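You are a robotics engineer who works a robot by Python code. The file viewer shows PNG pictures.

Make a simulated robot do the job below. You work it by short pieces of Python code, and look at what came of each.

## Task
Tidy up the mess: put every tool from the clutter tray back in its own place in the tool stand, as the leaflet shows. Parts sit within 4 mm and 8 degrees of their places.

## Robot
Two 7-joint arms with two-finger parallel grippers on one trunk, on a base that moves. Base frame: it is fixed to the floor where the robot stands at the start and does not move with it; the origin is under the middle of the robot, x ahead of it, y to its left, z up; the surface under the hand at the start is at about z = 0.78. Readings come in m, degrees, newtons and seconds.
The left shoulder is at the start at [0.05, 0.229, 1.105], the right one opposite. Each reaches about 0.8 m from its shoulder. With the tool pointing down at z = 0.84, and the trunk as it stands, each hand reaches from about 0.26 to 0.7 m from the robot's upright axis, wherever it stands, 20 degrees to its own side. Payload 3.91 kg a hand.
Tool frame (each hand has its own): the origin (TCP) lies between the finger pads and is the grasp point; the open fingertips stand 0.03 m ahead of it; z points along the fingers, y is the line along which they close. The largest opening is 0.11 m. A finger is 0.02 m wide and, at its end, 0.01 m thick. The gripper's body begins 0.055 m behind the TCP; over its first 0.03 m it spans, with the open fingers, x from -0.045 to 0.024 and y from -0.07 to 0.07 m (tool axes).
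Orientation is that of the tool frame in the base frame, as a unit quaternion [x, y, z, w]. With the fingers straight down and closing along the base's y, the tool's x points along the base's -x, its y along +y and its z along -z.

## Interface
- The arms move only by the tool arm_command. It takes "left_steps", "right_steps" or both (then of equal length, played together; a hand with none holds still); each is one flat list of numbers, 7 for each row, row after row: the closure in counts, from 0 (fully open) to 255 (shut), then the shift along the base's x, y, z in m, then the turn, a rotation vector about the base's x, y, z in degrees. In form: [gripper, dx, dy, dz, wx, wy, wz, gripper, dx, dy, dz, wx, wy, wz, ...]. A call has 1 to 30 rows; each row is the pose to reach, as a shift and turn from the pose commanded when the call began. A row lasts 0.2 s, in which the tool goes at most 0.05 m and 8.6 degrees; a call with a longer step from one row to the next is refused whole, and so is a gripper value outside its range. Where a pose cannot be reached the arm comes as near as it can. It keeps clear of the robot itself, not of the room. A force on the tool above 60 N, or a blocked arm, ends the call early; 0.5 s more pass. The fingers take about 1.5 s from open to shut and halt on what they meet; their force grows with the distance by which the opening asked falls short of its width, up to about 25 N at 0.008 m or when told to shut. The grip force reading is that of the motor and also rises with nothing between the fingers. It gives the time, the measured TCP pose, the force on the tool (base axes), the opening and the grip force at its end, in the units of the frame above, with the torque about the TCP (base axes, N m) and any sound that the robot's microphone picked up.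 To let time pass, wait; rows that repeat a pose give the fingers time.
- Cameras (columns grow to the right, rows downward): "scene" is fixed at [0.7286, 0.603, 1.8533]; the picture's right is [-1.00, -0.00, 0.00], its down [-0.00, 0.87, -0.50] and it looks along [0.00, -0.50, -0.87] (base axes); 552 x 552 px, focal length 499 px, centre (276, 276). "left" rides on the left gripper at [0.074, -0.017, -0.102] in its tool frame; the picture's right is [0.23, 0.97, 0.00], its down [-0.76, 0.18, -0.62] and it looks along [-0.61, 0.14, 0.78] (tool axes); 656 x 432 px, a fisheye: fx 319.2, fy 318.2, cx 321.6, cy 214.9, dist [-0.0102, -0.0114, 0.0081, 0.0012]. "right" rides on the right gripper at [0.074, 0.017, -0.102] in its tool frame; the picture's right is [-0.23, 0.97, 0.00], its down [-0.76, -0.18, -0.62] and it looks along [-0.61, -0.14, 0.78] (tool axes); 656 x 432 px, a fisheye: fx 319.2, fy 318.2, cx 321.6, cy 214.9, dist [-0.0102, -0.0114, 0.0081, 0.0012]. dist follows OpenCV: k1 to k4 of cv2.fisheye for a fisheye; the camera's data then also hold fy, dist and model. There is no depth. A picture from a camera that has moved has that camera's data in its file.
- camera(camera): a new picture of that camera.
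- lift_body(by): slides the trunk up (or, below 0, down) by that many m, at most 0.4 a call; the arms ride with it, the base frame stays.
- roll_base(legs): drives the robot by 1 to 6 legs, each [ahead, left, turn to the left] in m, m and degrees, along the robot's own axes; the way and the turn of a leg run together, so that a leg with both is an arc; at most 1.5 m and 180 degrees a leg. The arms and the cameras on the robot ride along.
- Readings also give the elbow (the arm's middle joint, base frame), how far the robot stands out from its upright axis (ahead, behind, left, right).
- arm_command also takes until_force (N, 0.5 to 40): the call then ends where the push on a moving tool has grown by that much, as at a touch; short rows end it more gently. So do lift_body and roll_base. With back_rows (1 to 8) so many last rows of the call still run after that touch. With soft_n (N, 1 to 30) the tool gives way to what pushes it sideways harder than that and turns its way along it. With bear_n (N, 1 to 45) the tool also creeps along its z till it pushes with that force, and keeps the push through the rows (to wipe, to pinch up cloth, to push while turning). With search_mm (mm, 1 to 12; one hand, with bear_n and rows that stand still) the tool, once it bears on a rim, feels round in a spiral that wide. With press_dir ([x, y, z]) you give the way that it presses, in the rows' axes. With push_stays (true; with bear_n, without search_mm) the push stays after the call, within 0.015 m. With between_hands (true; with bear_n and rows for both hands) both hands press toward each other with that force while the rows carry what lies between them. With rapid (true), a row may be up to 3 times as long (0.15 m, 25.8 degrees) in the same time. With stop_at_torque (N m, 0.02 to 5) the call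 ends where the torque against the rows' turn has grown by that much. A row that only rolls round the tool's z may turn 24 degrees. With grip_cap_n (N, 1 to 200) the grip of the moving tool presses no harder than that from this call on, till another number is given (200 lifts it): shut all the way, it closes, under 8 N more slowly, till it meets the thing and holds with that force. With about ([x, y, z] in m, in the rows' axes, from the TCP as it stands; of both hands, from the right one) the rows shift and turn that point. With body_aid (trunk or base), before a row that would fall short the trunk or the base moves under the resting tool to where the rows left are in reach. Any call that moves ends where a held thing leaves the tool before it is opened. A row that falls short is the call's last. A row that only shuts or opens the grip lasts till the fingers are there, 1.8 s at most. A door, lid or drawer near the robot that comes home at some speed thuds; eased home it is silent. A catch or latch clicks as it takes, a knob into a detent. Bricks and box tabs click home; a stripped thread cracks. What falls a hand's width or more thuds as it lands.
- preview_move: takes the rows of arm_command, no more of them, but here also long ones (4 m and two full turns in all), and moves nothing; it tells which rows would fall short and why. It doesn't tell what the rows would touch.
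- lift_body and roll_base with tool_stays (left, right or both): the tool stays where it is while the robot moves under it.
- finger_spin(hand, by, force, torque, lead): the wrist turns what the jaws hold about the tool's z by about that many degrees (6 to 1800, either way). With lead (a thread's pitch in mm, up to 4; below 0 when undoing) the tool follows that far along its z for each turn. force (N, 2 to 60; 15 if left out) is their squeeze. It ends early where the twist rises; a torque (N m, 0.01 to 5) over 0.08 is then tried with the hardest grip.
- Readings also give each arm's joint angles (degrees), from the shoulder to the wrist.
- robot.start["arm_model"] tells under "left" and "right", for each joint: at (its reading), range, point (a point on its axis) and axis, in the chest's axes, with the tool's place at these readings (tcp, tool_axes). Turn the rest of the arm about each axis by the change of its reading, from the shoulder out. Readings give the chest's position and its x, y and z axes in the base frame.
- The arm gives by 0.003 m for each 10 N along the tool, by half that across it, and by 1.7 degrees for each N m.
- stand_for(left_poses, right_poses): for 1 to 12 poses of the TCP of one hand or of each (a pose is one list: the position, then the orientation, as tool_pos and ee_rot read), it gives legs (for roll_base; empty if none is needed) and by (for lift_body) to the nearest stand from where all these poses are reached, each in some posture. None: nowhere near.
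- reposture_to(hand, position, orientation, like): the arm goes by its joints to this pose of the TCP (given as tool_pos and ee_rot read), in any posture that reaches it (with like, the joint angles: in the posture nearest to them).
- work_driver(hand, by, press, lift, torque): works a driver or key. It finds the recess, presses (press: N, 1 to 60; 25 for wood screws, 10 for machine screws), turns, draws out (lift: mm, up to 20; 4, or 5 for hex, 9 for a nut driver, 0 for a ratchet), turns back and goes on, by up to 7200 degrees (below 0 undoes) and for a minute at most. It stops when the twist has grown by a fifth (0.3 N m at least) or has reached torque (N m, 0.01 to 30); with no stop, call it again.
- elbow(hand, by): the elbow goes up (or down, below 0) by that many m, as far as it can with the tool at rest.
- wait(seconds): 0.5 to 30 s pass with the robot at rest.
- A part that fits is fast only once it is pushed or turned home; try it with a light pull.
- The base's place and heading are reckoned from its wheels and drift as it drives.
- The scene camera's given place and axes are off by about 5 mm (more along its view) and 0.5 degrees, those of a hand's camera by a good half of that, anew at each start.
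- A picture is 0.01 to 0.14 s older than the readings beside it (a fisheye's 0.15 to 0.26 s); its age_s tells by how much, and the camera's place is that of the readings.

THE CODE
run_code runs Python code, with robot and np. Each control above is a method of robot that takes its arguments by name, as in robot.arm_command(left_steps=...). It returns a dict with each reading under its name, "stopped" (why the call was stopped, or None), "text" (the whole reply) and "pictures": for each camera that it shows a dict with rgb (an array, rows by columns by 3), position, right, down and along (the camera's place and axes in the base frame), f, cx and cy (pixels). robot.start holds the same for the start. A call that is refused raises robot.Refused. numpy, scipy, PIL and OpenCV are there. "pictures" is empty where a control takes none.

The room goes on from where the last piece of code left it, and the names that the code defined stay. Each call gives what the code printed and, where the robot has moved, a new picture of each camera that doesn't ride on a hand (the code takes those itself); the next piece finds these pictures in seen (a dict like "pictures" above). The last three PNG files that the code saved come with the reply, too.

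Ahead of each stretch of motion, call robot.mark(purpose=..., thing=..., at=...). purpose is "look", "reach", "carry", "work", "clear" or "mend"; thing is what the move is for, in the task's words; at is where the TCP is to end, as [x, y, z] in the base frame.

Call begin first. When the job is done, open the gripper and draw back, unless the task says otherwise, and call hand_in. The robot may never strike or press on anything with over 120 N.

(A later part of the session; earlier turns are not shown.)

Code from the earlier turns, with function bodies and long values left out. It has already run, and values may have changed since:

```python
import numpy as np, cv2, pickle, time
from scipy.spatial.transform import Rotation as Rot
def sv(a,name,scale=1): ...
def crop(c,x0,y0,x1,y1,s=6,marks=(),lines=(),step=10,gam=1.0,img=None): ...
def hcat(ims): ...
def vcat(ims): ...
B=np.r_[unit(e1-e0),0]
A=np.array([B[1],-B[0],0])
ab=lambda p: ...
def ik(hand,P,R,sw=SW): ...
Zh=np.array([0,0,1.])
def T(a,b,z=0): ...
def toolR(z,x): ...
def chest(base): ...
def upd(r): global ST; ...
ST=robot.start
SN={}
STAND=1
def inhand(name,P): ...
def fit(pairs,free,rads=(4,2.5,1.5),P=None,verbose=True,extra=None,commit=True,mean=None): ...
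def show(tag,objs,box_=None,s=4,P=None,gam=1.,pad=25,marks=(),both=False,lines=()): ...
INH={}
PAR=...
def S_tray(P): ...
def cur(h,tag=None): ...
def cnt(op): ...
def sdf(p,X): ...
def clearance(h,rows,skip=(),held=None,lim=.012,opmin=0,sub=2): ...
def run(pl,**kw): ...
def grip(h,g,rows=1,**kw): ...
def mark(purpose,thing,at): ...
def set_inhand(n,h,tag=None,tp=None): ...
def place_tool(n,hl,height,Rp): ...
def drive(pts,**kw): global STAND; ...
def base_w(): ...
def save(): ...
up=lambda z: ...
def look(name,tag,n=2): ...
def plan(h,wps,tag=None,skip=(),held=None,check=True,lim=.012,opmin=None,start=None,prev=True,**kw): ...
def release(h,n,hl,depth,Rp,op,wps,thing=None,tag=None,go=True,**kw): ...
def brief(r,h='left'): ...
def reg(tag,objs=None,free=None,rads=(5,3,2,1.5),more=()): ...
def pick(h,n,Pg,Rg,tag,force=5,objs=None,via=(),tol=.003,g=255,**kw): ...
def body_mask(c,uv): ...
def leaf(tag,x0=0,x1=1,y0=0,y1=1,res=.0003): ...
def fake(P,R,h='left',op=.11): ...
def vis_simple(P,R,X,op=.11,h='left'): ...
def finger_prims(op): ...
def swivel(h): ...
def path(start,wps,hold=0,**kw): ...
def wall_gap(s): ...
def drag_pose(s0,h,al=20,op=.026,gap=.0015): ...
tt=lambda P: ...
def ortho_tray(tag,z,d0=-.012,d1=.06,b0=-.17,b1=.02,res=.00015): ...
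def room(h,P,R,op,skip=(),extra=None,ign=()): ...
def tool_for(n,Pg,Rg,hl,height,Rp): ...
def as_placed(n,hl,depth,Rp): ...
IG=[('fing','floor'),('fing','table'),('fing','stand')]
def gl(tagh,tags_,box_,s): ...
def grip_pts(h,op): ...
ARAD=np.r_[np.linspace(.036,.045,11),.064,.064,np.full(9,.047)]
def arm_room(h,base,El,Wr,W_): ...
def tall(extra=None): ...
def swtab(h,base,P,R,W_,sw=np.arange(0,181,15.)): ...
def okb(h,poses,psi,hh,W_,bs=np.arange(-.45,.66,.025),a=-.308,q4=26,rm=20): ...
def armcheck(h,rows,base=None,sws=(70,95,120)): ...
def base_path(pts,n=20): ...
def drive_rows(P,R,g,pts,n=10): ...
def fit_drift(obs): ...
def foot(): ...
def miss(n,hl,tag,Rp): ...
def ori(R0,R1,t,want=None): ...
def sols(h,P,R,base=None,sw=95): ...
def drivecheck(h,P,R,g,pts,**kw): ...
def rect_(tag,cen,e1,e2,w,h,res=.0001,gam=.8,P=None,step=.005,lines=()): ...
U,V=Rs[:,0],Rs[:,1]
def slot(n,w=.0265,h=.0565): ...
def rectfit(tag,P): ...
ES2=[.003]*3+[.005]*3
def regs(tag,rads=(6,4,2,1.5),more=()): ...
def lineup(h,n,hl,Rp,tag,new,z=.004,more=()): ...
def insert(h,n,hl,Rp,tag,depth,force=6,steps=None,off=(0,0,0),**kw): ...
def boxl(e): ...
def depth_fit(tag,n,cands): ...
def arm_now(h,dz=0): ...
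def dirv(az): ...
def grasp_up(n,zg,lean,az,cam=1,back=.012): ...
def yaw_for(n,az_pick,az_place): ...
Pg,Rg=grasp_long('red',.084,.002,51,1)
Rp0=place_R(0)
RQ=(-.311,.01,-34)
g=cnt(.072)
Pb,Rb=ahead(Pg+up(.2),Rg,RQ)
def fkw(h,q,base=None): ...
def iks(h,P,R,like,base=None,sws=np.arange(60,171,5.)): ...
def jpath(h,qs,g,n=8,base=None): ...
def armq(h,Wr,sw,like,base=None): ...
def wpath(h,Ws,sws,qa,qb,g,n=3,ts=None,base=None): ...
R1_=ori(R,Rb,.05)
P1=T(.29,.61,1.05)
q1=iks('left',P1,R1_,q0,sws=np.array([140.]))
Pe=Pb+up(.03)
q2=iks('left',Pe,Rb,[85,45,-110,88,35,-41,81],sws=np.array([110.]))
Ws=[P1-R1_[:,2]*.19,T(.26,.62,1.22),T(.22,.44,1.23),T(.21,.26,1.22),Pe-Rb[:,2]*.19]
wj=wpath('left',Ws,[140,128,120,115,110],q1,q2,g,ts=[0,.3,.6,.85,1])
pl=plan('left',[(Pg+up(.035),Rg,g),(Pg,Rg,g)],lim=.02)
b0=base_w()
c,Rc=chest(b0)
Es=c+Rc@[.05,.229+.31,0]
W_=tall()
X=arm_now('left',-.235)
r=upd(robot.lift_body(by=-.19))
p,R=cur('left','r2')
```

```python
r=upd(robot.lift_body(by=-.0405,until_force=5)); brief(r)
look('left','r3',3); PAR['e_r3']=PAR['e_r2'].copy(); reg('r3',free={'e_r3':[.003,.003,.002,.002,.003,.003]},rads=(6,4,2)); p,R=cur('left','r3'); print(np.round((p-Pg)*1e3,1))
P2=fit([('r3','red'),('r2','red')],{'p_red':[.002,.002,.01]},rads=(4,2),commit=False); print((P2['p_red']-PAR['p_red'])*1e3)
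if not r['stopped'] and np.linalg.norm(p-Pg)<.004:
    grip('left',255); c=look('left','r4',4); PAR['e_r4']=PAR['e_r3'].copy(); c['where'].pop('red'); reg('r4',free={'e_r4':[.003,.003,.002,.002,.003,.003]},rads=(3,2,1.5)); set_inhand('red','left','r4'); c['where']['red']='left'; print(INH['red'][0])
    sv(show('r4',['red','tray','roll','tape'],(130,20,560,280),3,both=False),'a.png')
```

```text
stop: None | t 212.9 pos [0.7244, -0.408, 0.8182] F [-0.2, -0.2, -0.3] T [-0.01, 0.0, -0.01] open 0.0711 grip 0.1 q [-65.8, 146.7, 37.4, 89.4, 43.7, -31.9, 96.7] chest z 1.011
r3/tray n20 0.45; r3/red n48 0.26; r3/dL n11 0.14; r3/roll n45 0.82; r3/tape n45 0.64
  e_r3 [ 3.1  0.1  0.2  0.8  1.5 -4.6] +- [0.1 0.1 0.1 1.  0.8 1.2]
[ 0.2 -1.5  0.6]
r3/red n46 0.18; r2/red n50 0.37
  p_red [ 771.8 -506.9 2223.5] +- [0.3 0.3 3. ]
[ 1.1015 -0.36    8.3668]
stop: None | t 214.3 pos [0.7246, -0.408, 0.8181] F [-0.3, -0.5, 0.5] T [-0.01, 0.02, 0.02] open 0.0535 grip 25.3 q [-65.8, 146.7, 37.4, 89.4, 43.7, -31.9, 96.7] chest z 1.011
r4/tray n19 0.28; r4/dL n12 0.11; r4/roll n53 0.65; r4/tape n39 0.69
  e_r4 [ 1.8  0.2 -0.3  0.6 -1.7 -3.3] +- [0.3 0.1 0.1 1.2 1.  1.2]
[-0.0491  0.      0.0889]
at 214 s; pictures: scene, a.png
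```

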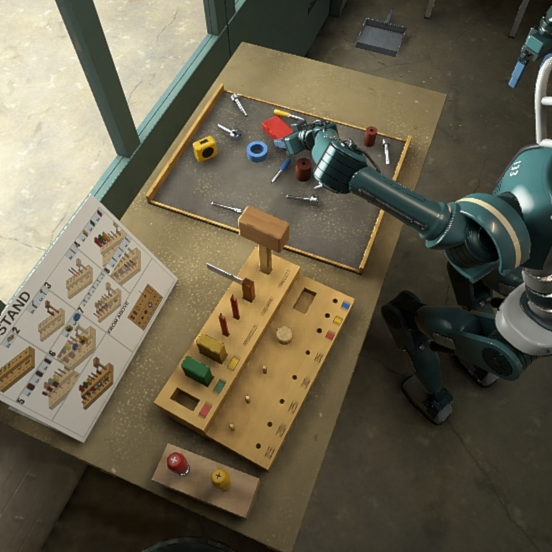

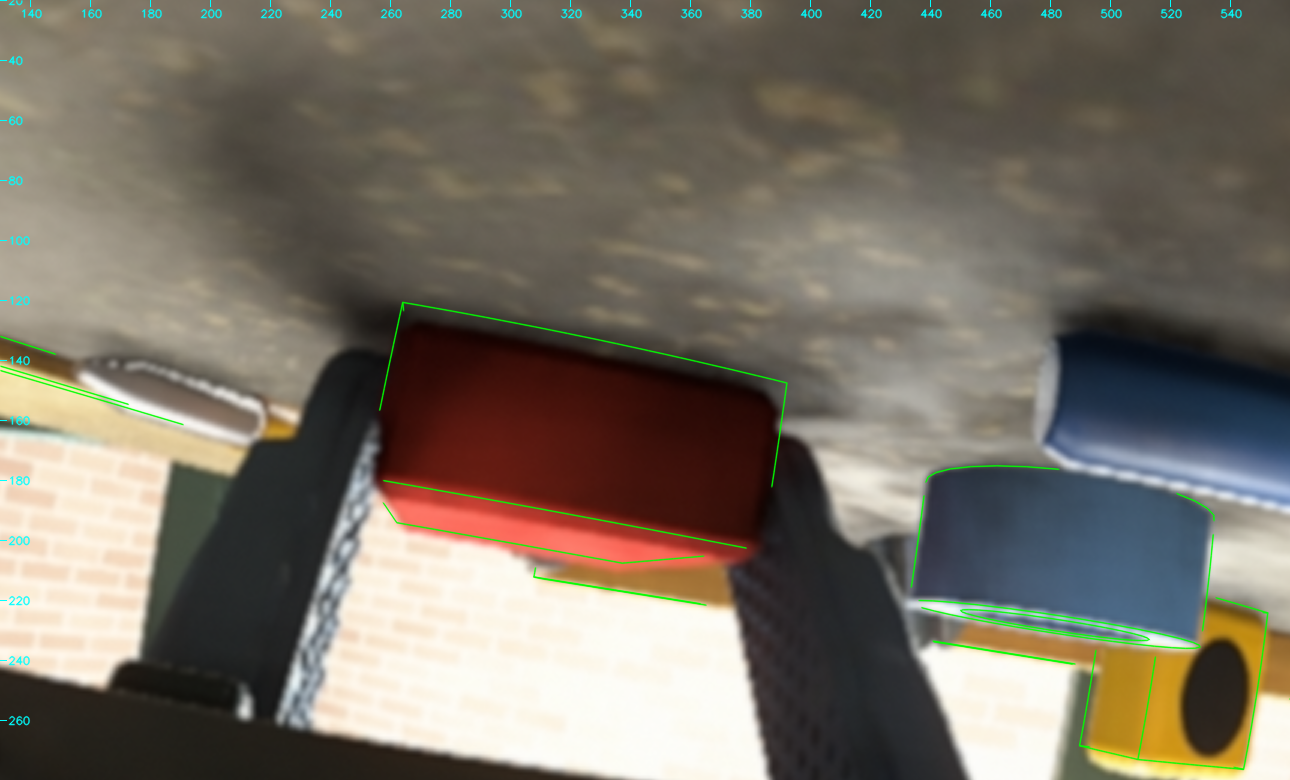

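```python
Pd,Rd=place_tool('red','red',-.042,Rp0); mark('carry','red sanding block',Pd)
r=upd(robot.lift_body(by=.235)); brief(r); look('left','r5',4); look('scene','S25',2)
P2=fit([('r5','red')],{'h_red':[.002,.0003,.002,.001,.01,.001]},rads=(7,4,2),commit=False)
sv(hcat([show('r5',['red'],(230,100,420,230),3.4,P=P2),crop(SN['r5'],230,100,420,230,3.4,gam=.7)]),'a.png')
c,Rc=chest(base_w()); r_=ik('left',Rc.T@(Pd-c),Rc.T@Rd,np.radians(np.arange(60,181,15.)))
print([(int(s_),np.round(q).astype(int).tolist()) for q,s_,m in zip(r_[0],r_[3],r_[4]) if m>0 and q[5]<0]); print(swtab('left',base_w(),Pd,Rd,tall()))
```

```text
stop: None | t 217.8 pos [0.7241, -0.4076, 1.0524] F [0.6, 0.7, -1.0] T [0.04, 0.04, -0.01] open 0.0535 grip 24.5 q [-65.3, 146.8, 37.0, 89.5, 44.2, -31.7, 96.6] chest z 1.2449
r5/red n51 0.36
  h_red [-1.6 -0.1 -1.   0.1  2.7 -0.1] +- [0.3 0.1 0.5 1.  2.2 1. ]
[(59, [-11, 61, 33, 50, 18, -72, -105]), (75, [-18, 66, 26, 50, 30, -70, -99]), (90, [-25, 72, 18, 50, 41, -66, -93]), (105, [-30, 78, 10, 50, 52, -62, -88]), (119, [-33, 84, -1, 50, 64, -56, -84]), (135, [62, 89, -109, 50, 76, -50, -81]), (59, [169, 119, -147, 50, 18, -72, -105]), (150, [-61, 97, 0, 50, 89, -44, -80]), (165, [-65, 103, -11, 50, 103, -37, -81])]
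(np.float64(49.823573823768356), array([41.1174, 42.3622, 41.1169, 41.1725, 42.5264, 45.1148, 41.3411, 35.6794, 32.6303, 37.6325,  4.9174,  1.4131, -4.3413]), array([56.6338, 65.3449, 66.6067, 67.6093, 67.6093, 67.6093, 67.6093, 67.6093, 67.6093, 67.6093, 67.6093, 67.6093, 67.6093]))
at 218 s; pictures: scene, a.png
```

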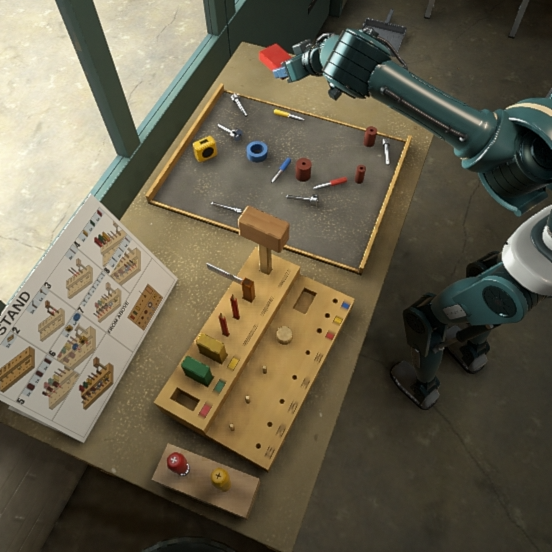

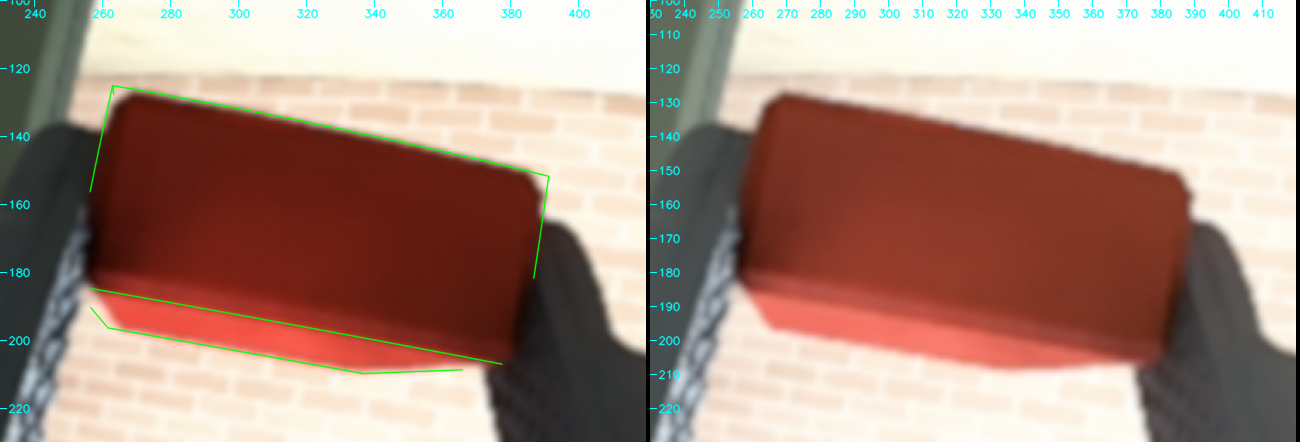

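```python
PAR['h_red']=P2['h_red']; Pd,Rd=place_tool('red','red',-.042,Rp0); P1,R1=place_tool('red','red',.075,Rp0); P0,R0=place_tool('red','red',.009,Rp0)
p,R=cur('left'); q0=np.array(ST['left_joint angles']); q2=iks('left',P1,R1,[-30,80,10,55,55,-62,-88],sws=np.array([110.])); print(np.round(q2),ab(P1-R1[:,2]*.19),(P1-R1[:,2]*.19)[2],room('left',Pd,Rd,.066,skip=('red',)))
Ws=[p-R[:,2]*.19,T(.25,.10,1.19),T(.25,.26,1.21),T(.26,.41,1.22),P1-R1[:,2]*.19]
wj=wpath('left',Ws,[132,125,118,113,110],q0,q2,255,ts=[0,.25,.52,.78,1])
for P,R_,_ in wj: f=P+R_@inhand('red',PAR)[0]; print(ab(P),round(P[2],3),np.round(R_[:,2]@np.c_[A,B,Zh],2),'foot',ab(f),round(f[2],3))
pl=plan('left',wj[:-1]+[(P1,R1,255),(Pd,Rd,255)],held='red',lim=.05); armcheck('left',pl['rows'],sws=(90,110,130))
```

```text
[ 68. 101. -89.  61.  63. -69. -91.] [0.285 0.508] 1.1833051921034123 (12.1, 'fing', 'grn')
[ 0.375 -0.073] 1.051 [ 0.67 -0.33 -0.67] foot [ 0.458 -0.127] 1.029
[ 0.378 -0.   ] 1.052 [ 0.68 -0.24 -0.69] foot [ 0.46  -0.053] 1.024
[0.381 0.075] 1.055 [ 0.69 -0.13 -0.71] foot [0.463 0.026] 1.019
[0.381 0.15 ] 1.059 [ 0.69 -0.02 -0.72] foot [0.462 0.106] 1.015
[0.379 0.227] 1.065 [ 0.68  0.11 -0.73] foot [0.457 0.191] 1.012
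[0.372 0.304] 1.071 [ 0.64  0.23 -0.73] foot [0.448 0.278] 1.009
[0.364 0.377] 1.074 [ 0.58  0.35 -0.73] foot [0.434 0.362] 1.002
[0.352 0.448] 1.077 [ 0.5   0.46 -0.73] foot [0.412 0.444] 0.996
[0.336 0.514] 1.08 [ 0.4   0.55 -0.73] foot [0.385 0.52 ] 0.991
[0.324 0.555] 1.065 [ 0.3   0.59 -0.75] foot [0.358 0.566] 0.97
[0.312 0.592] 1.05 [ 0.18  0.61 -0.77] foot [0.329 0.607] 0.951
[0.298 0.626] 1.035 [ 0.07  0.62 -0.78] foot [0.299 0.642] 0.935
clear: held-stand -38.7@26, fing-grn 10.6@26, fing-mallet 15.5@13, body-yel 18.8@26, body-mallet 21.0@12, held-grn 21.1@22, body-grn 27.1@26, fing-stand 29.0@26, held-table 36.5@26, body-penF 38.7@26, held-mallet 40.3@13, wrist-penF 42.7@26, held-yel 45.7@20, cam-mallet 47.6@11 (26 rows)
every row is in reach
arm room by swivel (90, 110, 130) [69. 69. 69.] rows [26 26 26] swivel now 132
at 218 s; pictures: scene
```

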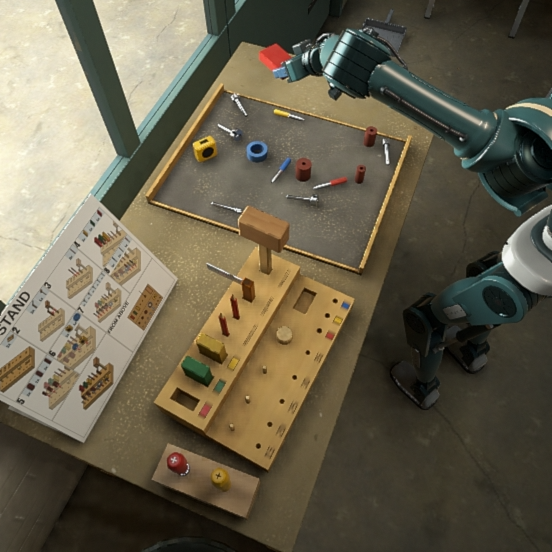

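```python
Ws=[p-R[:,2]*.19,T(.255,.10,1.21),T(.26,.26,1.24),T(.265,.41,1.24),P1-R1[:,2]*.19+up(.01)]
wj=wpath('left',Ws,[132,125,118,113,110],q0,q2,255,ts=[0,.25,.52,.78,1])
pl=plan('left',wj[:-1]+[(P1+up(.005),R1,255),(P0,R0,255,.5)],held='red',lim=.05,hold=1)
r=run(pl); print(swivel('left')); upd(robot.wait(seconds=.5)); look('left','r6',4); regs('r6',rads=(10,6,3,2,1.5)); dd=miss('red','red','r6',Rp0)
sv(show('r6',['stand','red','grn','yel'],(0,0,656,300),2),'a.png'); sv(show('r6',['red','stand'],(230,100,420,250),3.4,both=True),'b.png')
```

```text
clear: held-stand 9.0@28, held-grn 29.2@24, fing-grn 42.5@28 (29 rows)
every row is in reach
stop: None | t 223.7 pos [0.9225, 0.3394, 0.9702] F [-0.3, 0.9, -0.5] T [-0.02, 0.02, 0.01] open 0.0535 grip 24.7 q [-21.9, 101.9, -38.9, 56.2, 92.0, -45.3, -82.2] chest z 1.2453
  off target mm [ 0.4 -0.4  1. ] deg [-0.13 -0.01  0.17]
150.98266543023826
r6/stand n83 0.31
  e_r6 [ 1.2  1.4 -1.1 -1.2  0.6 -1.2] +- [0.7 0.6 0.8 4.3 4.  1.9]
foot - hole (u,v,z) mm [-0.91  1.25  9.16] turn deg [ 0.08 -0.25 -0.05]
at 224 s; pictures: scene, a.png, b.png
```

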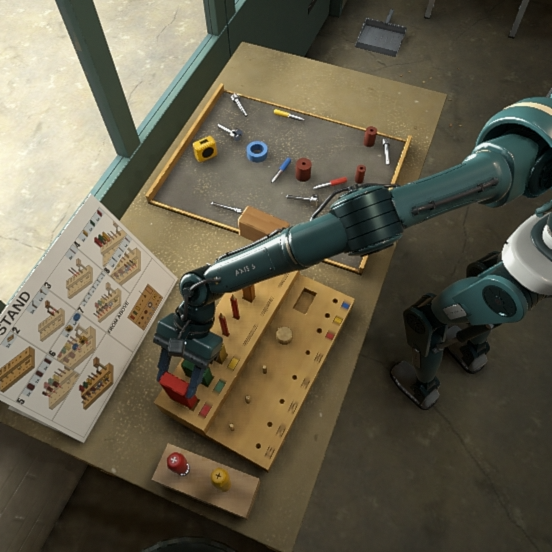

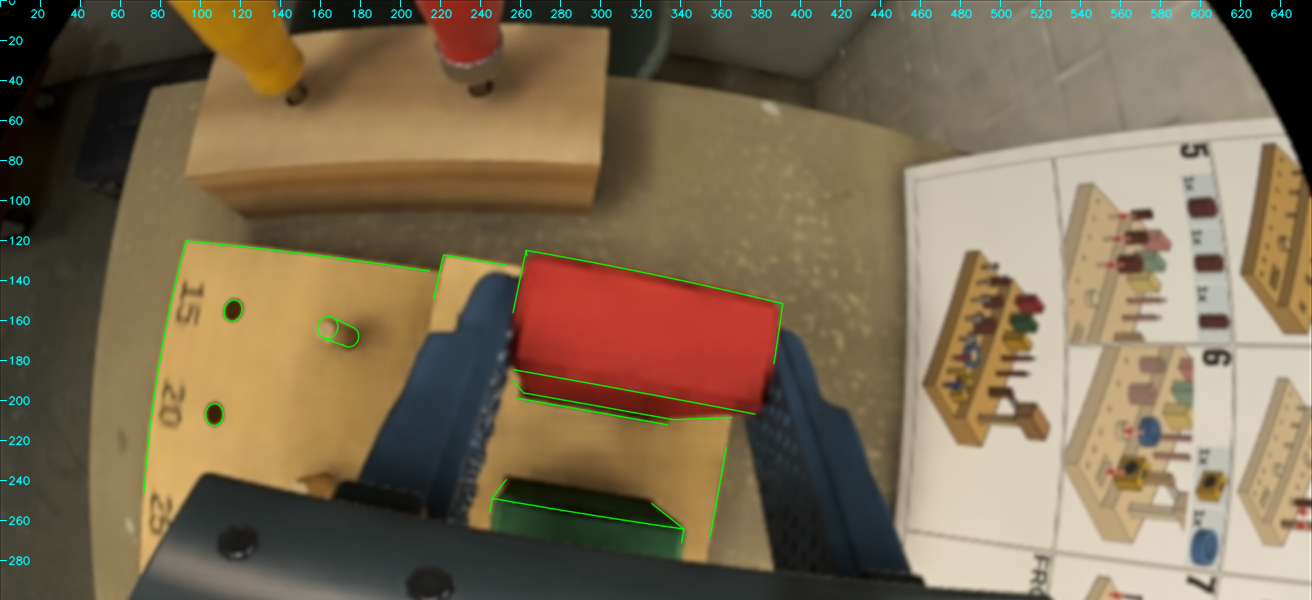

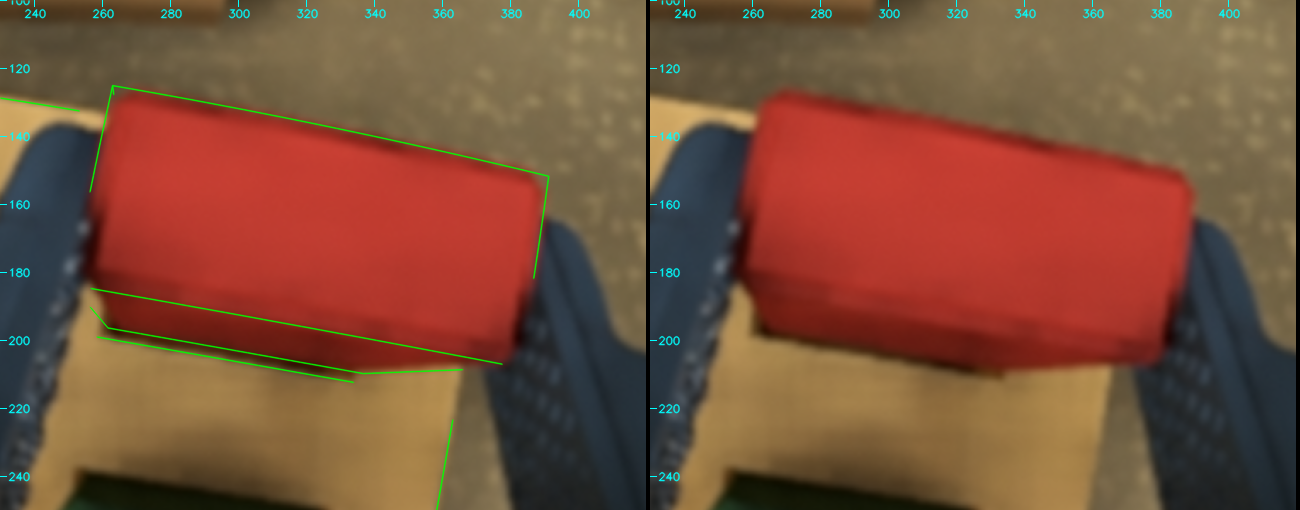

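```python
r=insert('left','red','red',Rp0,'r6',.04,force=8,off=U*.0002)
look('left','r7',3); PAR['e_r7']=PAR['e_r6'].copy(); regs('r7'); miss('red','red','r7',Rp0); sv(show('r7',['stand','red'],(0,0,656,300),2),'a.png')
```

```text
clear: all over 8 mm (7 rows)
stop: None | t 228.0 pos [0.9216, 0.3391, 0.921] F [-0.2, -0.9, 6.4] T [0.07, 0.07, -0.02] open 0.0535 grip 25.3 q [-20.2, 88.0, -22.8, 50.0, 71.1, -52.5, -82.1] chest z 1.246
  off target mm [-0.5 -0.5  3.8] deg [ 0.6   0.05 -0.  ]
foot height mm -39.1
r7/stand n88 0.29
  e_r7 [ 1.8  0.6 -0.6 -1.5  1.5 -1. ] +- [0.5 0.5 0.9 3.7 3.2 1.6]
foot - hole (u,v,z) mm [ -0.75   0.35 -39.46] turn deg [-0.28  0.32 -0.1 ]
at 228 s; pictures: scene, a.png
```

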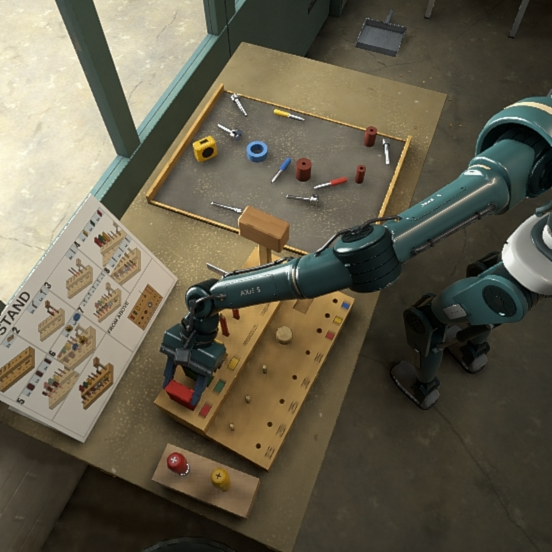

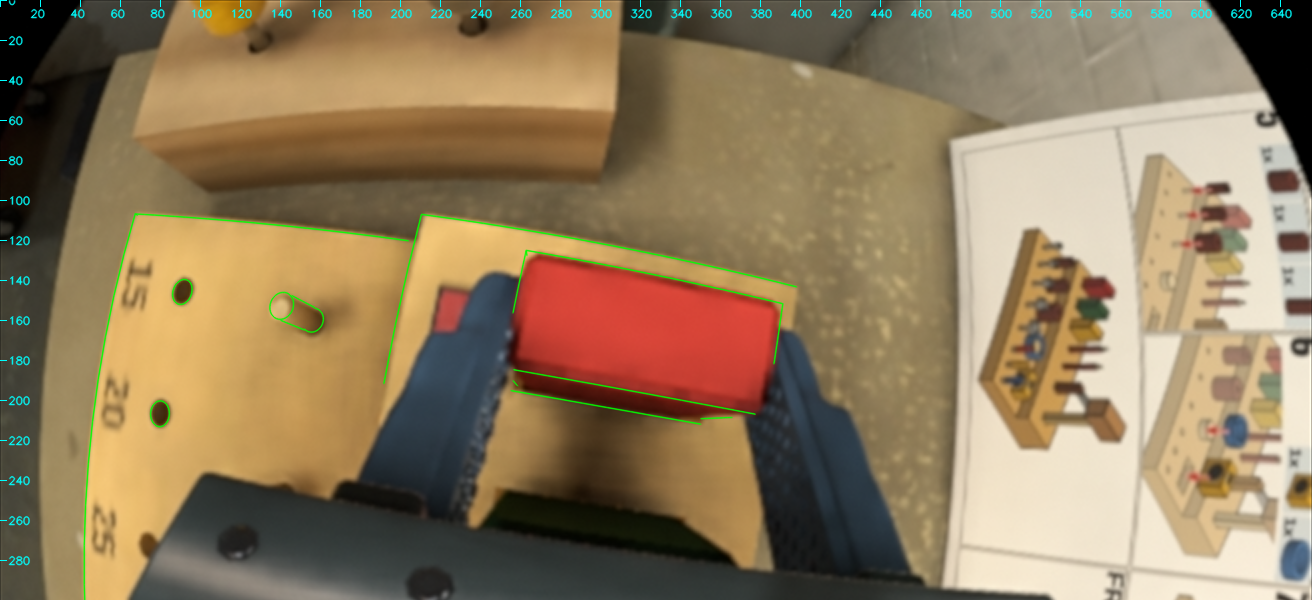

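```python
r=release('left','red','red',.04,Rp0,.066,[up(.04)+U*.004],'red sanding block'); save()
look('left','r8',3); PAR['e_r8']=PAR['e_r6'].copy(); regs('r8'); sv(show('r8',['red','stand'],(0,0,656,300),2),'a.png')
p,R=cur('left'); g=cnt(.062)
for cam_ in (1,-1):
  for az in (-30,0):
    Pg,Rg=grasp_up('dL',.034,25,az,cam_); print('cam',cam_,'az',az,ori(R,Rg,None),room('left',Pg,Rg,.062,skip=('dL',),ign=IG)); sols('left',Pg,Rg,sw=110)
    Pd,Rd=tool_for('dL',Pg,Rg,'dL',0,yaw_for('dL',az,10)); sols('left',Pd,Rd,sw=120); print(room('left',Pd,Rd,.054,skip=('dL',)))
```

```text
clear: fing-red 5.6@3 (5 rows)
stop: None | t 230.5 pos [0.9207, 0.337, 0.9589] F [0.2, -0.9, 0.0] T [0.01, 0.02, 0.0] open 0.066 grip 0.1 q [-24.0, 100.6, -36.1, 56.6, 89.2, -45.5, -80.0] chest z 1.2456
  off target mm [ 0.9  1.5 -2.1] deg [-0.46 -0.15 -0.02]
r8/stand n88 0.27
  e_r8 [ 0.3 -0.4 -2.2 -2.   1.8 -1.1] +- [0.6 0.5 0.7 4.3 3.8 2. ]
cam 1 az -30 (np.float64(-74.70079594495255), np.float64(53.31185673519458)) (36.6, 'fing', 'nB')
[[76, 48, -114, 87, 52, -42, 68], [76, 48, -114, 87, -128, 42, -112]]
[[89, 127, -128, 92, 81, -27, 16], [89, 127, -128, 92, -99, 27, -164]]
(17.6, 'fing', 'stand')
cam 1 az 0 (np.float64(-105.06175974360158), np.float64(42.820775465273655)) (35.6, 'fing', 'nR')
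[[77, 41, -115, 85, 52, -57, 100], [77, 41, -115, 85, -128, 57, -80]]
[[89, 127, -128, 92, 81, -27, 16], [89, 127, -128, 92, -99, 27, -164]]
(17.6, 'fing', 'stand')
cam -1 az -30 (np.float64(105.29920405504747), np.float64(53.31185673519458)) (36.6, 'fing', 'nB')
[[76, 48, -114, 87, 52, -42, -112], [76, 48, -114, 87, -128, 42, 68]]
[[89, 127, -128, 92, 81, -27, -164], [89, 127, -128, 92, -99, 27, 16]]
(17.6, 'fing', 'stand')
cam -1 az 0 (np.float64(74.93824025639842), np.float64(42.820775465273655)) (35.6, 'fing', 'nR')
[[77, 41, -115, 85, 52, -57, -80], [77, 41, -115, 85, -128, 57, 100]]
[[89, 127, -128, 92, 81, -27, -164], [89, 127, -128, 92, -99, 27, 16]]
(17.6, 'fing', 'stand')
at 231 s; pictures: scene, a.png
```

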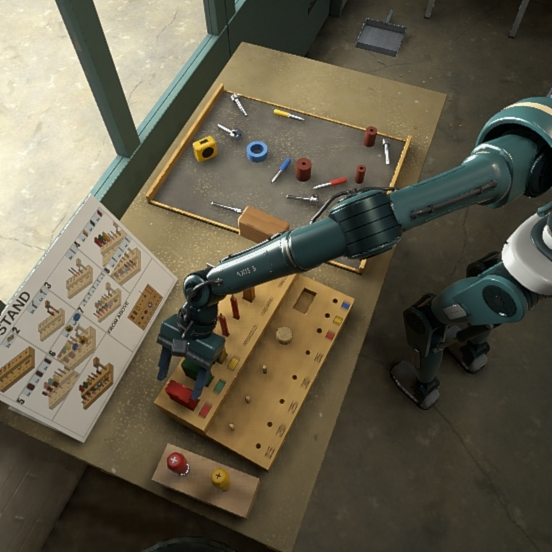

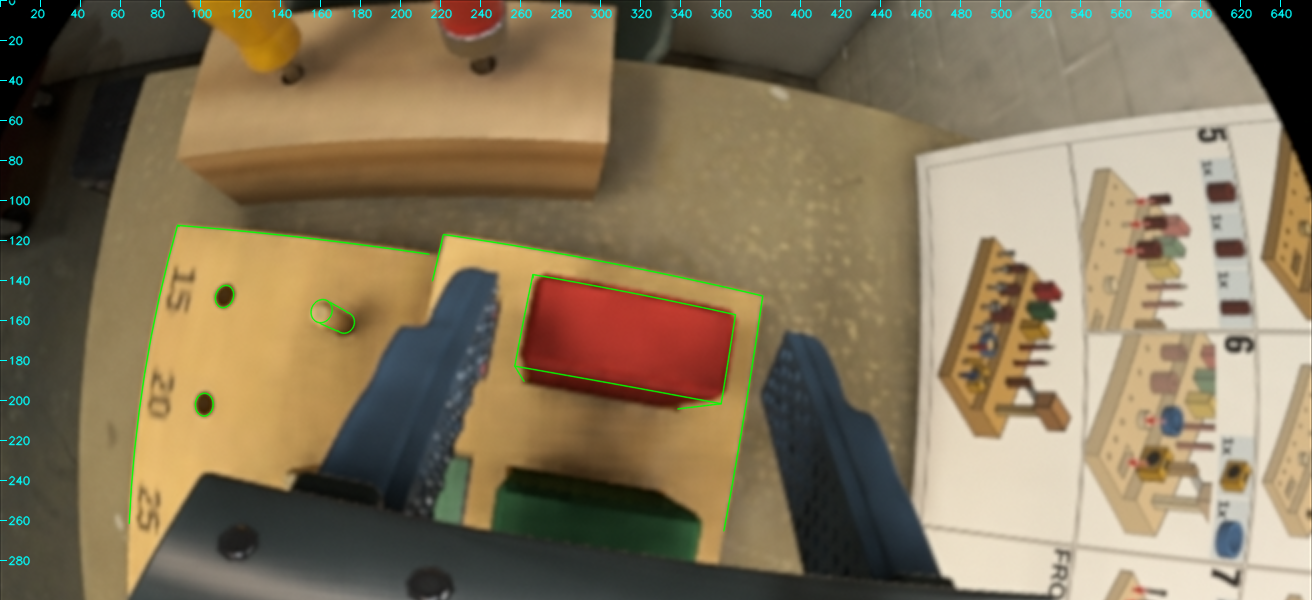

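```python
AZ=-30; Pg,Rg=grasp_up('dL',.034,25,AZ,1)
def tp_(az,lean,cam=1):
    l=np.radians(lean); return toolR(dirv(az)*np.sin(l)-Zh*np.cos(l),-cam*dirv(az))
for a1,z1 in ((.13,.97),(.11,.95),(.15,1.0)):
    wps=[(T(.24,.61,.98),ori(R,Rg,.12),g),(T(a1+.01,.50,z1),ori(R,Rg,.35),g),(T(a1,.30,z1),ori(R,Rg,.65),g),(T(a1+.06,.10,z1-.02),ori(R,Rg,.9),g),(Pg+up(.07),Rg,g),(Pg,Rg,g)]
    pl=plan('left',wps,lim=.05); armcheck('left',pl['rows'],sws=(90,110,130))
for i in range(0,len(pl['rows']),3): sols('left',*pl['rows'][i][:2],sw=125)
```

```text
clear: fing-dL 9.9@22, fing-red 12.5@1, fing-floor 18.9@24, fing-table 27.0@24, fing-grn 30.6@3, body-mallet 33.9@13, fing-mallet 34.5@13, fing-nB 36.6@24, fing-yel 45.7@5, fing-bitE 45.8@24, body-dL 49.7@24 (24 rows)
every row is in reach
arm room by swivel (90, 110, 130) [ 52.  92. 110.] rows [24 24  1] swivel now 150
clear: fing-dL 10.0@23, fing-red 12.5@1, fing-floor 18.9@25, fing-table 27.0@25, fing-grn 28.4@4, fing-nB 36.6@25, fing-yel 44.9@5, fing-bitE 45.8@25, body-dL 49.7@25 (25 rows)
every row is in reach
arm room by swivel (90, 110, 130) [ 52.  92. 110.] rows [25 25  1] swivel now 150
clear: fing-dL 10.0@22, fing-mallet 11.9@12, fing-red 12.5@1, fing-floor 18.9@24, body-mallet 23.4@12, fing-table 27.0@24, fing-grn 31.6@3, fing-nB 36.6@24, fing-bitE 45.8@24, body-dL 49.7@24 (24 rows)
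every row is in reach
arm room by swivel (90, 110, 130) [ 52.  92. 110.] rows [24 24  1] swivel now 150
[[63, 96, -101, 58, 70, -57, -82], [63, 96, -101, 58, -110, 57, 98]]
[[58, 116, -95, 87, 71, -55, -63], [58, 116, -95, 87, -109, 55, 117]]
[[55, 128, -92, 114, 71, -52, -37], [55, 128, -92, 114, -109, 52, 143]]
[[47, 126, -83, 130, 69, -50, -5], [47, 126, -83, 130, -111, 50, 175]]
[[23, 115, -56, 135, 64, -48, 30], [23, 115, -56, 135, -116, 48, -150]]
[[-30, 114, -1, 129, 60, -45, 60], [-30, 114, -1, 129, -120, 45, -120]]
[[113, 54, -147, 110, 60, -41, 73], [113, 54, -147, 110, -120, 41, -107], [-67, 126, 33, 110, 60, -41, 73], [-67, 126, 33, 110, -120, 41, -107]]
[[92, 43, -135, 91, 57, -35, 77], [92, 43, -135, 91, -123, 35, -103]]
at 231 s; pictures: scene
```

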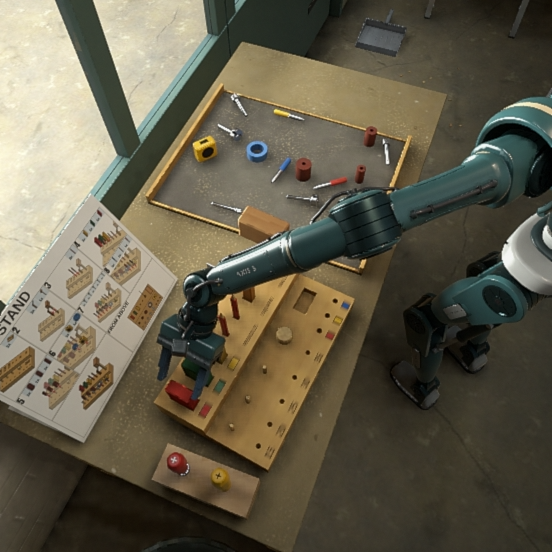

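```python
a1,z1=.115,.95
wps=[(T(.24,.61,.98),ori(R,Rg,.12),g),(T(a1+.01,.50,z1),ori(R,Rg,.35),g),(T(a1,.30,z1),ori(R,Rg,.65),g),(T(a1+.06,.10,z1-.02),ori(R,Rg,.9),g),(Pg+up(.075)-A*.015,Rg,g),(Pg+up(.035),Rg,g,.7)]
pl=plan('left',wps,lim=.04,hold=1); mark('reach','large sanding drum',Pg)
r=run(pl); print(swivel('left')); look('left','d1',3); reg('d1',rads=(8,5,3,2)); print(np.round((cur('left','d1')[0]-Pg)*1e3,1))
sv(show('d1',['dL','tray','roll','tape'],(0,0,656,432),2),'a.png')
```

```text
clear: fing-dL 11.3@25, fing-red 12.5@1, fing-grn 28.5@4 (25 rows)
every row is in reach
stop: None | t 235.8 pos [0.6828, -0.2883, 0.8716] F [-0.2, -0.3, -0.2] T [-0.01, -0.01, 0.01] open 0.0616 grip 0.0 q [44.8, 49.5, -63.5, 92.3, 43.6, -63.5, 47.7] chest z 1.2443
  off target mm [-0.8 -0.6 -2.8] deg [-0.04  0.11 -0.06]
76.55335573903011
d1/tray n27 0.33; d1/dM n1 0.97; d1/dL n59 0.23; d1/roll n45 0.19
  e_d1 [ 0.5 -0.   0.9  0.6 -1.6  0.4] +- [0.2 0.2 0.3 1.5 1.  0.9]
[-0.8 -0.6 33.3]
at 236 s; pictures: scene, a.png
```

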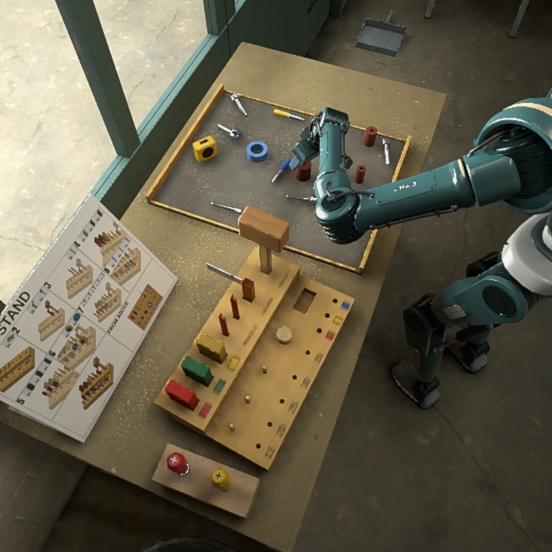

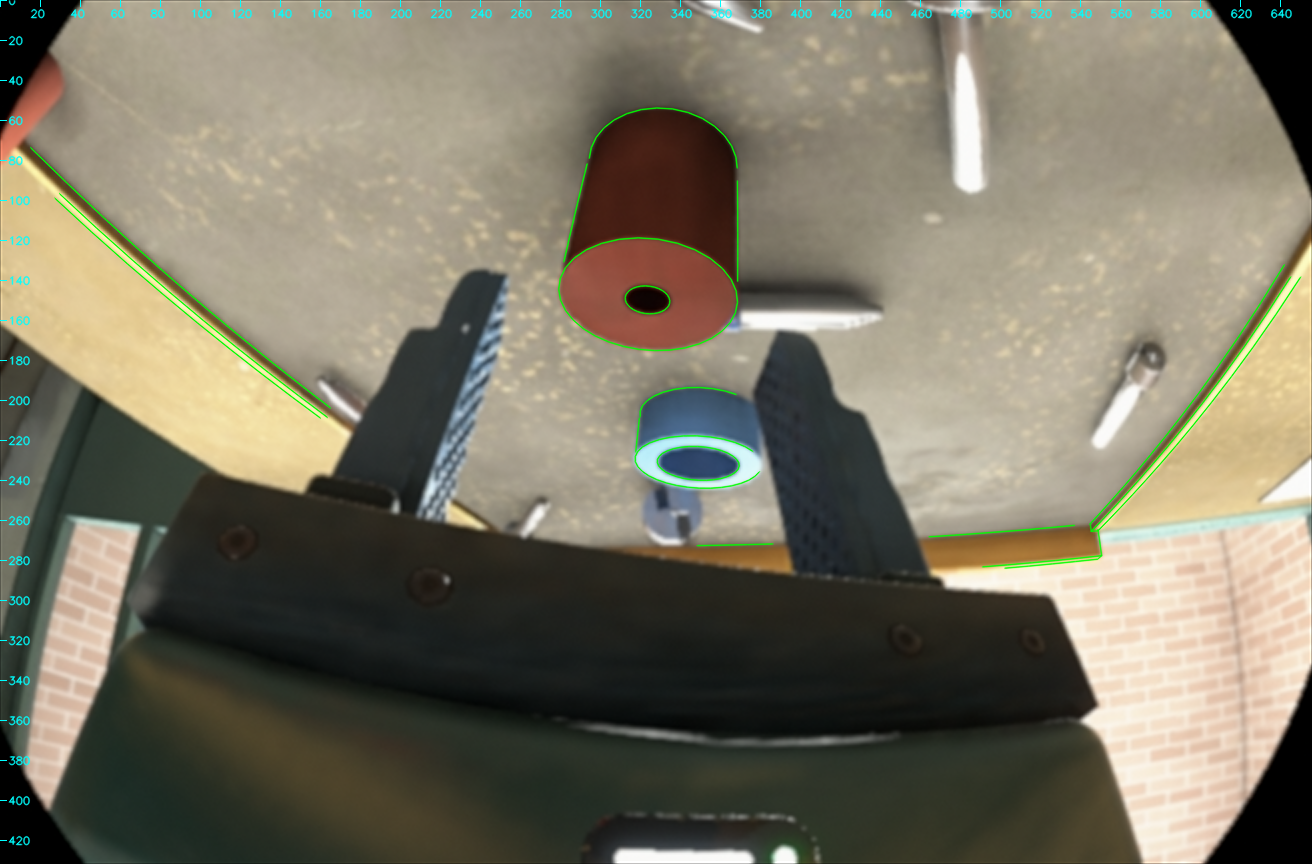

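```python
X=arm_now('left'); print('elbow',ab(X[11]),X[11][2]); W_=tall()
print({n:round(min((sdf(q,(X-p_)@Rn)-ARAD).min() for q in pr)*1e3) for n,(p_,Rn,pr) in W_.items()})
print(swtab('left',base_w(),Pg,Rg,W_,np.arange(50,121,10.)))
Ry=yaw_for('dL',AZ,5); Pd,Rd=tool_for('dL',Pg,Rg,'dL',0,Ry)
wps=[(Pg+up(.06),Rg,255),(T(.16,.10,.94),ori(Rg,Rd,.25),255),(T(.11,.30,.95),ori(Rg,Rd,.6),255),(Pd+up(.07)-A*.02,ori(Rg,Rd,.95),255),(Pd+up(.04),Rd,255)]
rows=path((Pg,Rg,255),wps); armcheck('left',rows,sws=(50,60,70,80,90,110)); clearance('left',rows,skip=('dL',),lim=.05,opmin=.042)
```

```text
elbow [0.115 0.272] 1.0997
{'stand': 188, 'square': 181, 'mallet': 48, 'penN': 200, 'penF': 232, 'yel': 277, 'grn': 322, 'red': 369, 'table': 226, 'leaflet': 416, 'sdR': 438, 'sdY': 422}
(np.float64(87.59145008096255), array([44.687 , 48.3837, 52.5475, 56.4085, 56.4085, 48.0113, 33.179 , 19.7238]), array([100.414 ,  77.0192,  57.1646,  47.584 ,  51.5602,  67.7684,  92.0624, 120.7143]))
arm room by swivel (50, 60, 70, 80, 90, 110) [92. 69. 54. 48. 52. 94.] rows [3 3 3 1 1 1] swivel now 77
clear: fing-floor 23.2@1, fing-table 31.3@1, fing-stand 34.8@21, fing-nB 39.6@1, fing-nR 49.1@1 (21 rows)
at 236 s; pictures: none, as the robot has not moved
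```

```python
t3=pick('left','dL',Pg,Rg,'d1',tol=.004)
def hand_fit(n,tag,sig=[.0015,.0005,.0015,.004,.015,0],rads=(4,2,1.5)):
    return fit([(tag,n)],{'h_'+n:sig},rads=rads)
if t3:
    hand_fit('dL',t3); sv(show(t3,['dL'],(200,60,460,260),2.4,both=True),'b.png')
    p,R=cur('left'); P1,R1=place_tool('dL','dL',.036,Ry); mark('carry','large sanding drum',place_tool('dL','dL',0,Ry)[0])
    wps=[(p+up(.05),R,255,.8),(T(.17,.10,.93),ori(R,R1,.25),255),(T(.115,.30,.945),ori(R,R1,.6),255),(P1+up(.03)-A*.025-B*.03,ori(R,R1,.95),255),(P1,R1,255,.5)]
    pl=plan('left',wps,held='dL',lim=.04,hold=1); armcheck('left',pl['rows'],sws=(70,90,110))
```

```text
clear: fing-dL 9.2@1 (4 rows)
stop: None | t 237.5 pos [0.6834, -0.2877, 0.8395] F [-0.8, -0.2, 0.0] T [0.01, 0.0, 0.0] open 0.0616 grip 0.1 q [42.4, 47.5, -64.2, 88.0, 41.4, -59.4, 47.4] chest z 1.2443
  off target mm [-0.2  0.   0.1] deg [-0.04  0.11 -0.06]
d1d/tray n19 0.73; d1d/dL n58 0.23; d1d/roll n50 0.21
  e_d1d [ 0.7  0.7  1.   1.  -1.3  0.5] +- [0.3 0.3 0.2 1.6 1.2 0.9]
left to go mm [-0.1 -0.4 -1.4]
part shift [-0.   0.1  0. ]
stop: None | t 238.3 pos [0.6832, -0.2877, 0.8396] F [0.2, 0.5, 0.5] T [-0.01, -0.02, 0.0] open 0.0384 grip 25.1 q [42.4, 47.4, -64.2, 88.0, 41.4, -59.5, 47.4] chest z 1.2443
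d1dg/tray n19 0.21; d1dg/roll n29 0.14
  e_d1dg [ 0.1  0.6 -0.2  1.1 -1.8 -0.4] +- [0.6 0.7 0.4 1.8 1.5 1.7]
in hand [0.014  0.     0.0489]
d1dg/dL n43 0.29
  h_dL [ 0.7  0.2 -0.8 -0.3  2.2  0. ] +- [0.3 0.1 0.4 3.3 5.4 0. ]
clear: held-floor 3.3@1, held-table 11.4@1, held-stand 16.1@21, fing-floor 22.1@1, held-nR 28.3@2, fing-stand 30.2@22, fing-table 30.2@1, held-nB 35.0@1, held-bitE 38.6@5, fing-nB 39.6@1 (23 rows)
every row is in reach
arm room by swivel (70, 90, 110) [54. 52. 93.] rows [3 1 1] swivel now 77
at 238 s; pictures: scene, b.png
```

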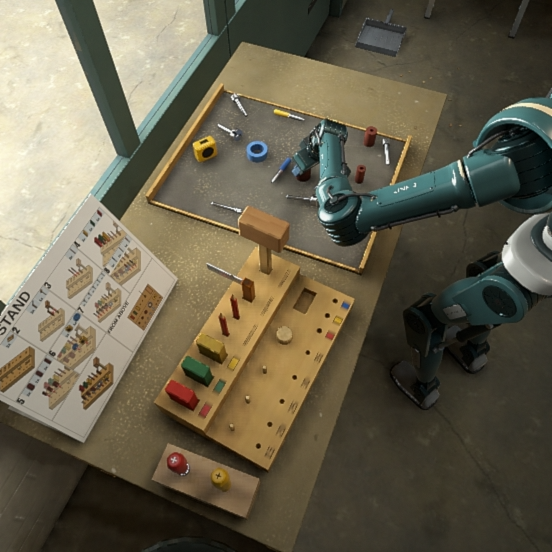

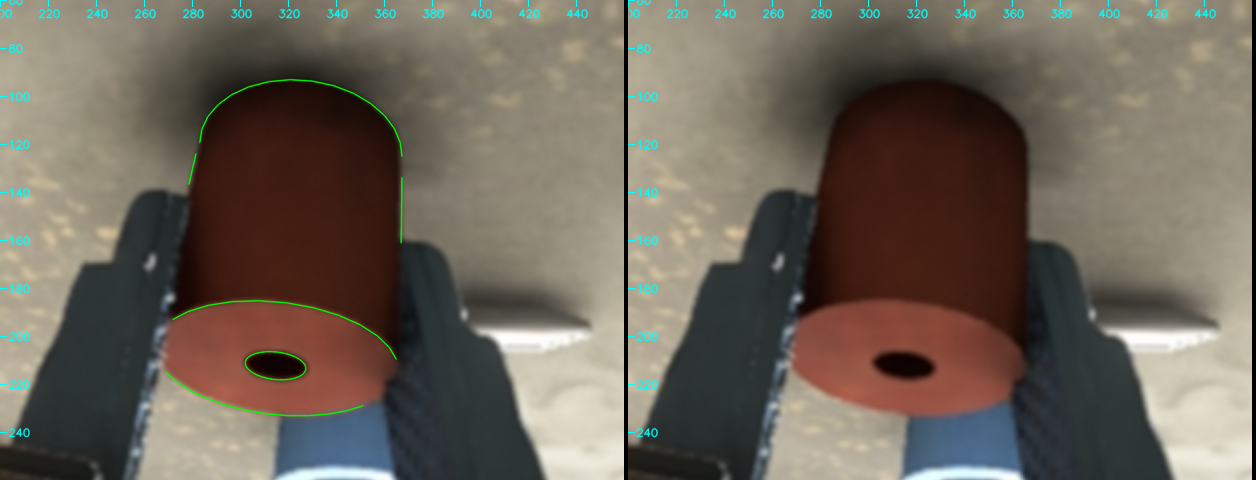

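```python
r=run(pl); print(swivel('left')); upd(robot.wait(seconds=.5)); look('left','d2',4); regs('d2',rads=(8,5,3,2,1.5)); P2=fit([('d2','dL')],{'h_dL':[.001,.0005,.001,.004,.01,0]},rads=(3,2),commit=False); dd=miss('dL','dL','d2',Ry)
sv(show('d2',['stand','dL','red','grn','yel'],(0,0,656,300),2),'a.png')
```

```text
stop: None | t 243.2 pos [0.7655, 0.2858, 0.9122] F [-1.2, 0.0, 0.1] T [-0.03, -0.01, 0.02] open 0.0384 grip 25.1 q [35.9, 117.1, -107.5, 94.6, 19.5, 6.2, 98.9] chest z 1.2465
  off target mm [-0.5  0.8  0.6] deg [ 0.2  -0.13 -0.1 ]
158.39508478861683
d2/stand n217 0.30
  e_d2 [ 1.3 -0.7 -0.5  0.4 -3.1  1. ] +- [0.2 0.2 0.1 0.8 1.6 0.9]
d2/dL n43 0.32
  h_dL [ 0.7  0.2 -0.7 -0.4  0.9  0. ] +- [0.2 0.1 0.4 3.5 5.8 0. ]
foot - hole (u,v,z) mm [-0.68  0.92 36.08] turn deg [ 0.28  0.41 -0.07]
at 244 s; pictures: scene, a.png
```

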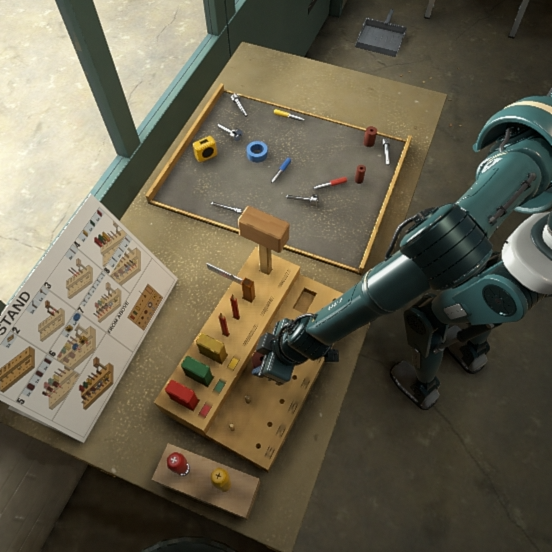

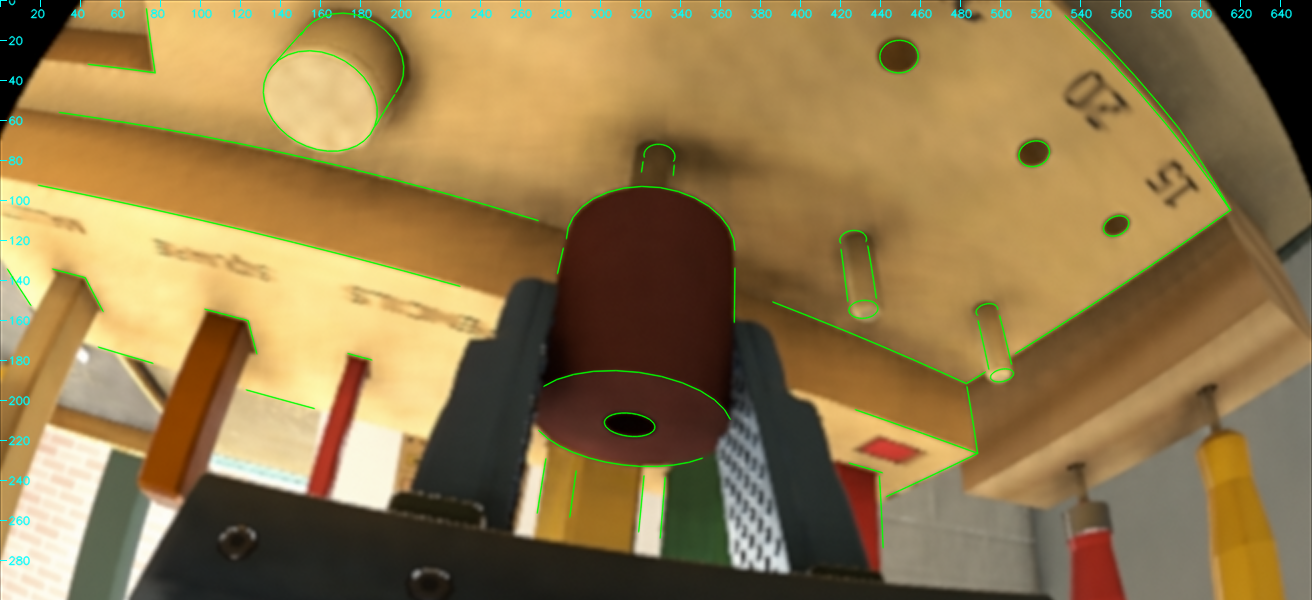

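```python
sig=np.zeros(20); sig[15:18]=.002; fs=np.zeros(len(PAR['f_stand'])); fs[20]=.0005; fs[21]=.001
pics=['d2','y6','y8','g4','g5','r6','r7']
P2=fit([(t,'stand') for t in pics],dict({'holes':sig,'f_stand':fs},**{'e_'+t:ES2 for t in pics}),rads=(5,3,2,1.5),commit=False)
print(np.round(P2['holes']*1e3,1),np.round(P2['f_stand']*1e3,1))
sv(vcat([show('d2',['stand','dL'],(290,55,370,110),8,both=True),show('d2',['stand','dL'],(290,55,370,110),8,P=P2),show('d2',['stand'],(400,100,530,200),4,P=P2,both=True)]),'a.png')
```

```text
d2/stand n228 0.28; y6/stand n182 0.15; y8/stand n229 0.24; g4/stand n188 0.19; g5/stand n253 0.24; r6/stand n93 0.23; r7/stand n92 0.18
  holes [ 30.   78.  131.  189.1 252.1 310.  352.1 394.   35.   90.1 145.3 195.3 240.2 295.3 375.2  34.8  98.  169.8 260.9 362.1] +- [0.  0.  0.  0.  0.  0.  0.  0.  0.  0.  0.  0.  0.  0.  0.  0.1 0.2 0.2 0.  0. ]
  f_stand [825.9 860.  141.7 420.1 259.9  38.   99.9 207.9   5.    6.1  26.3  56.6   9.6  15.5  19.3  25.2  19.5  25.1  61.5  33.3   4.9  27.8  16.7  19.6] +- [0.  0.  0.  0.  0.  0.  0.  0.  0.  0.  0.  0.  0.  0.  0.  0.  0.  0.  0.  0.  0.  0.1 0.  0. ]
[ 30.   78.  131.  189.1 252.1 310.  352.1 394.   35.   90.1 145.3 195.3 240.2 295.3 375.2  34.8  98.  169.8 260.9 362.1] [825.9 860.  141.7 420.1 259.9  38.   99.9 207.9   5.    6.1  26.3  56.6   9.6  15.5  19.3  25.2  19.5  25.1  61.5  33.3   4.9  27.8  16.7  19.6]
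at 244 s; pictures: a.png
```

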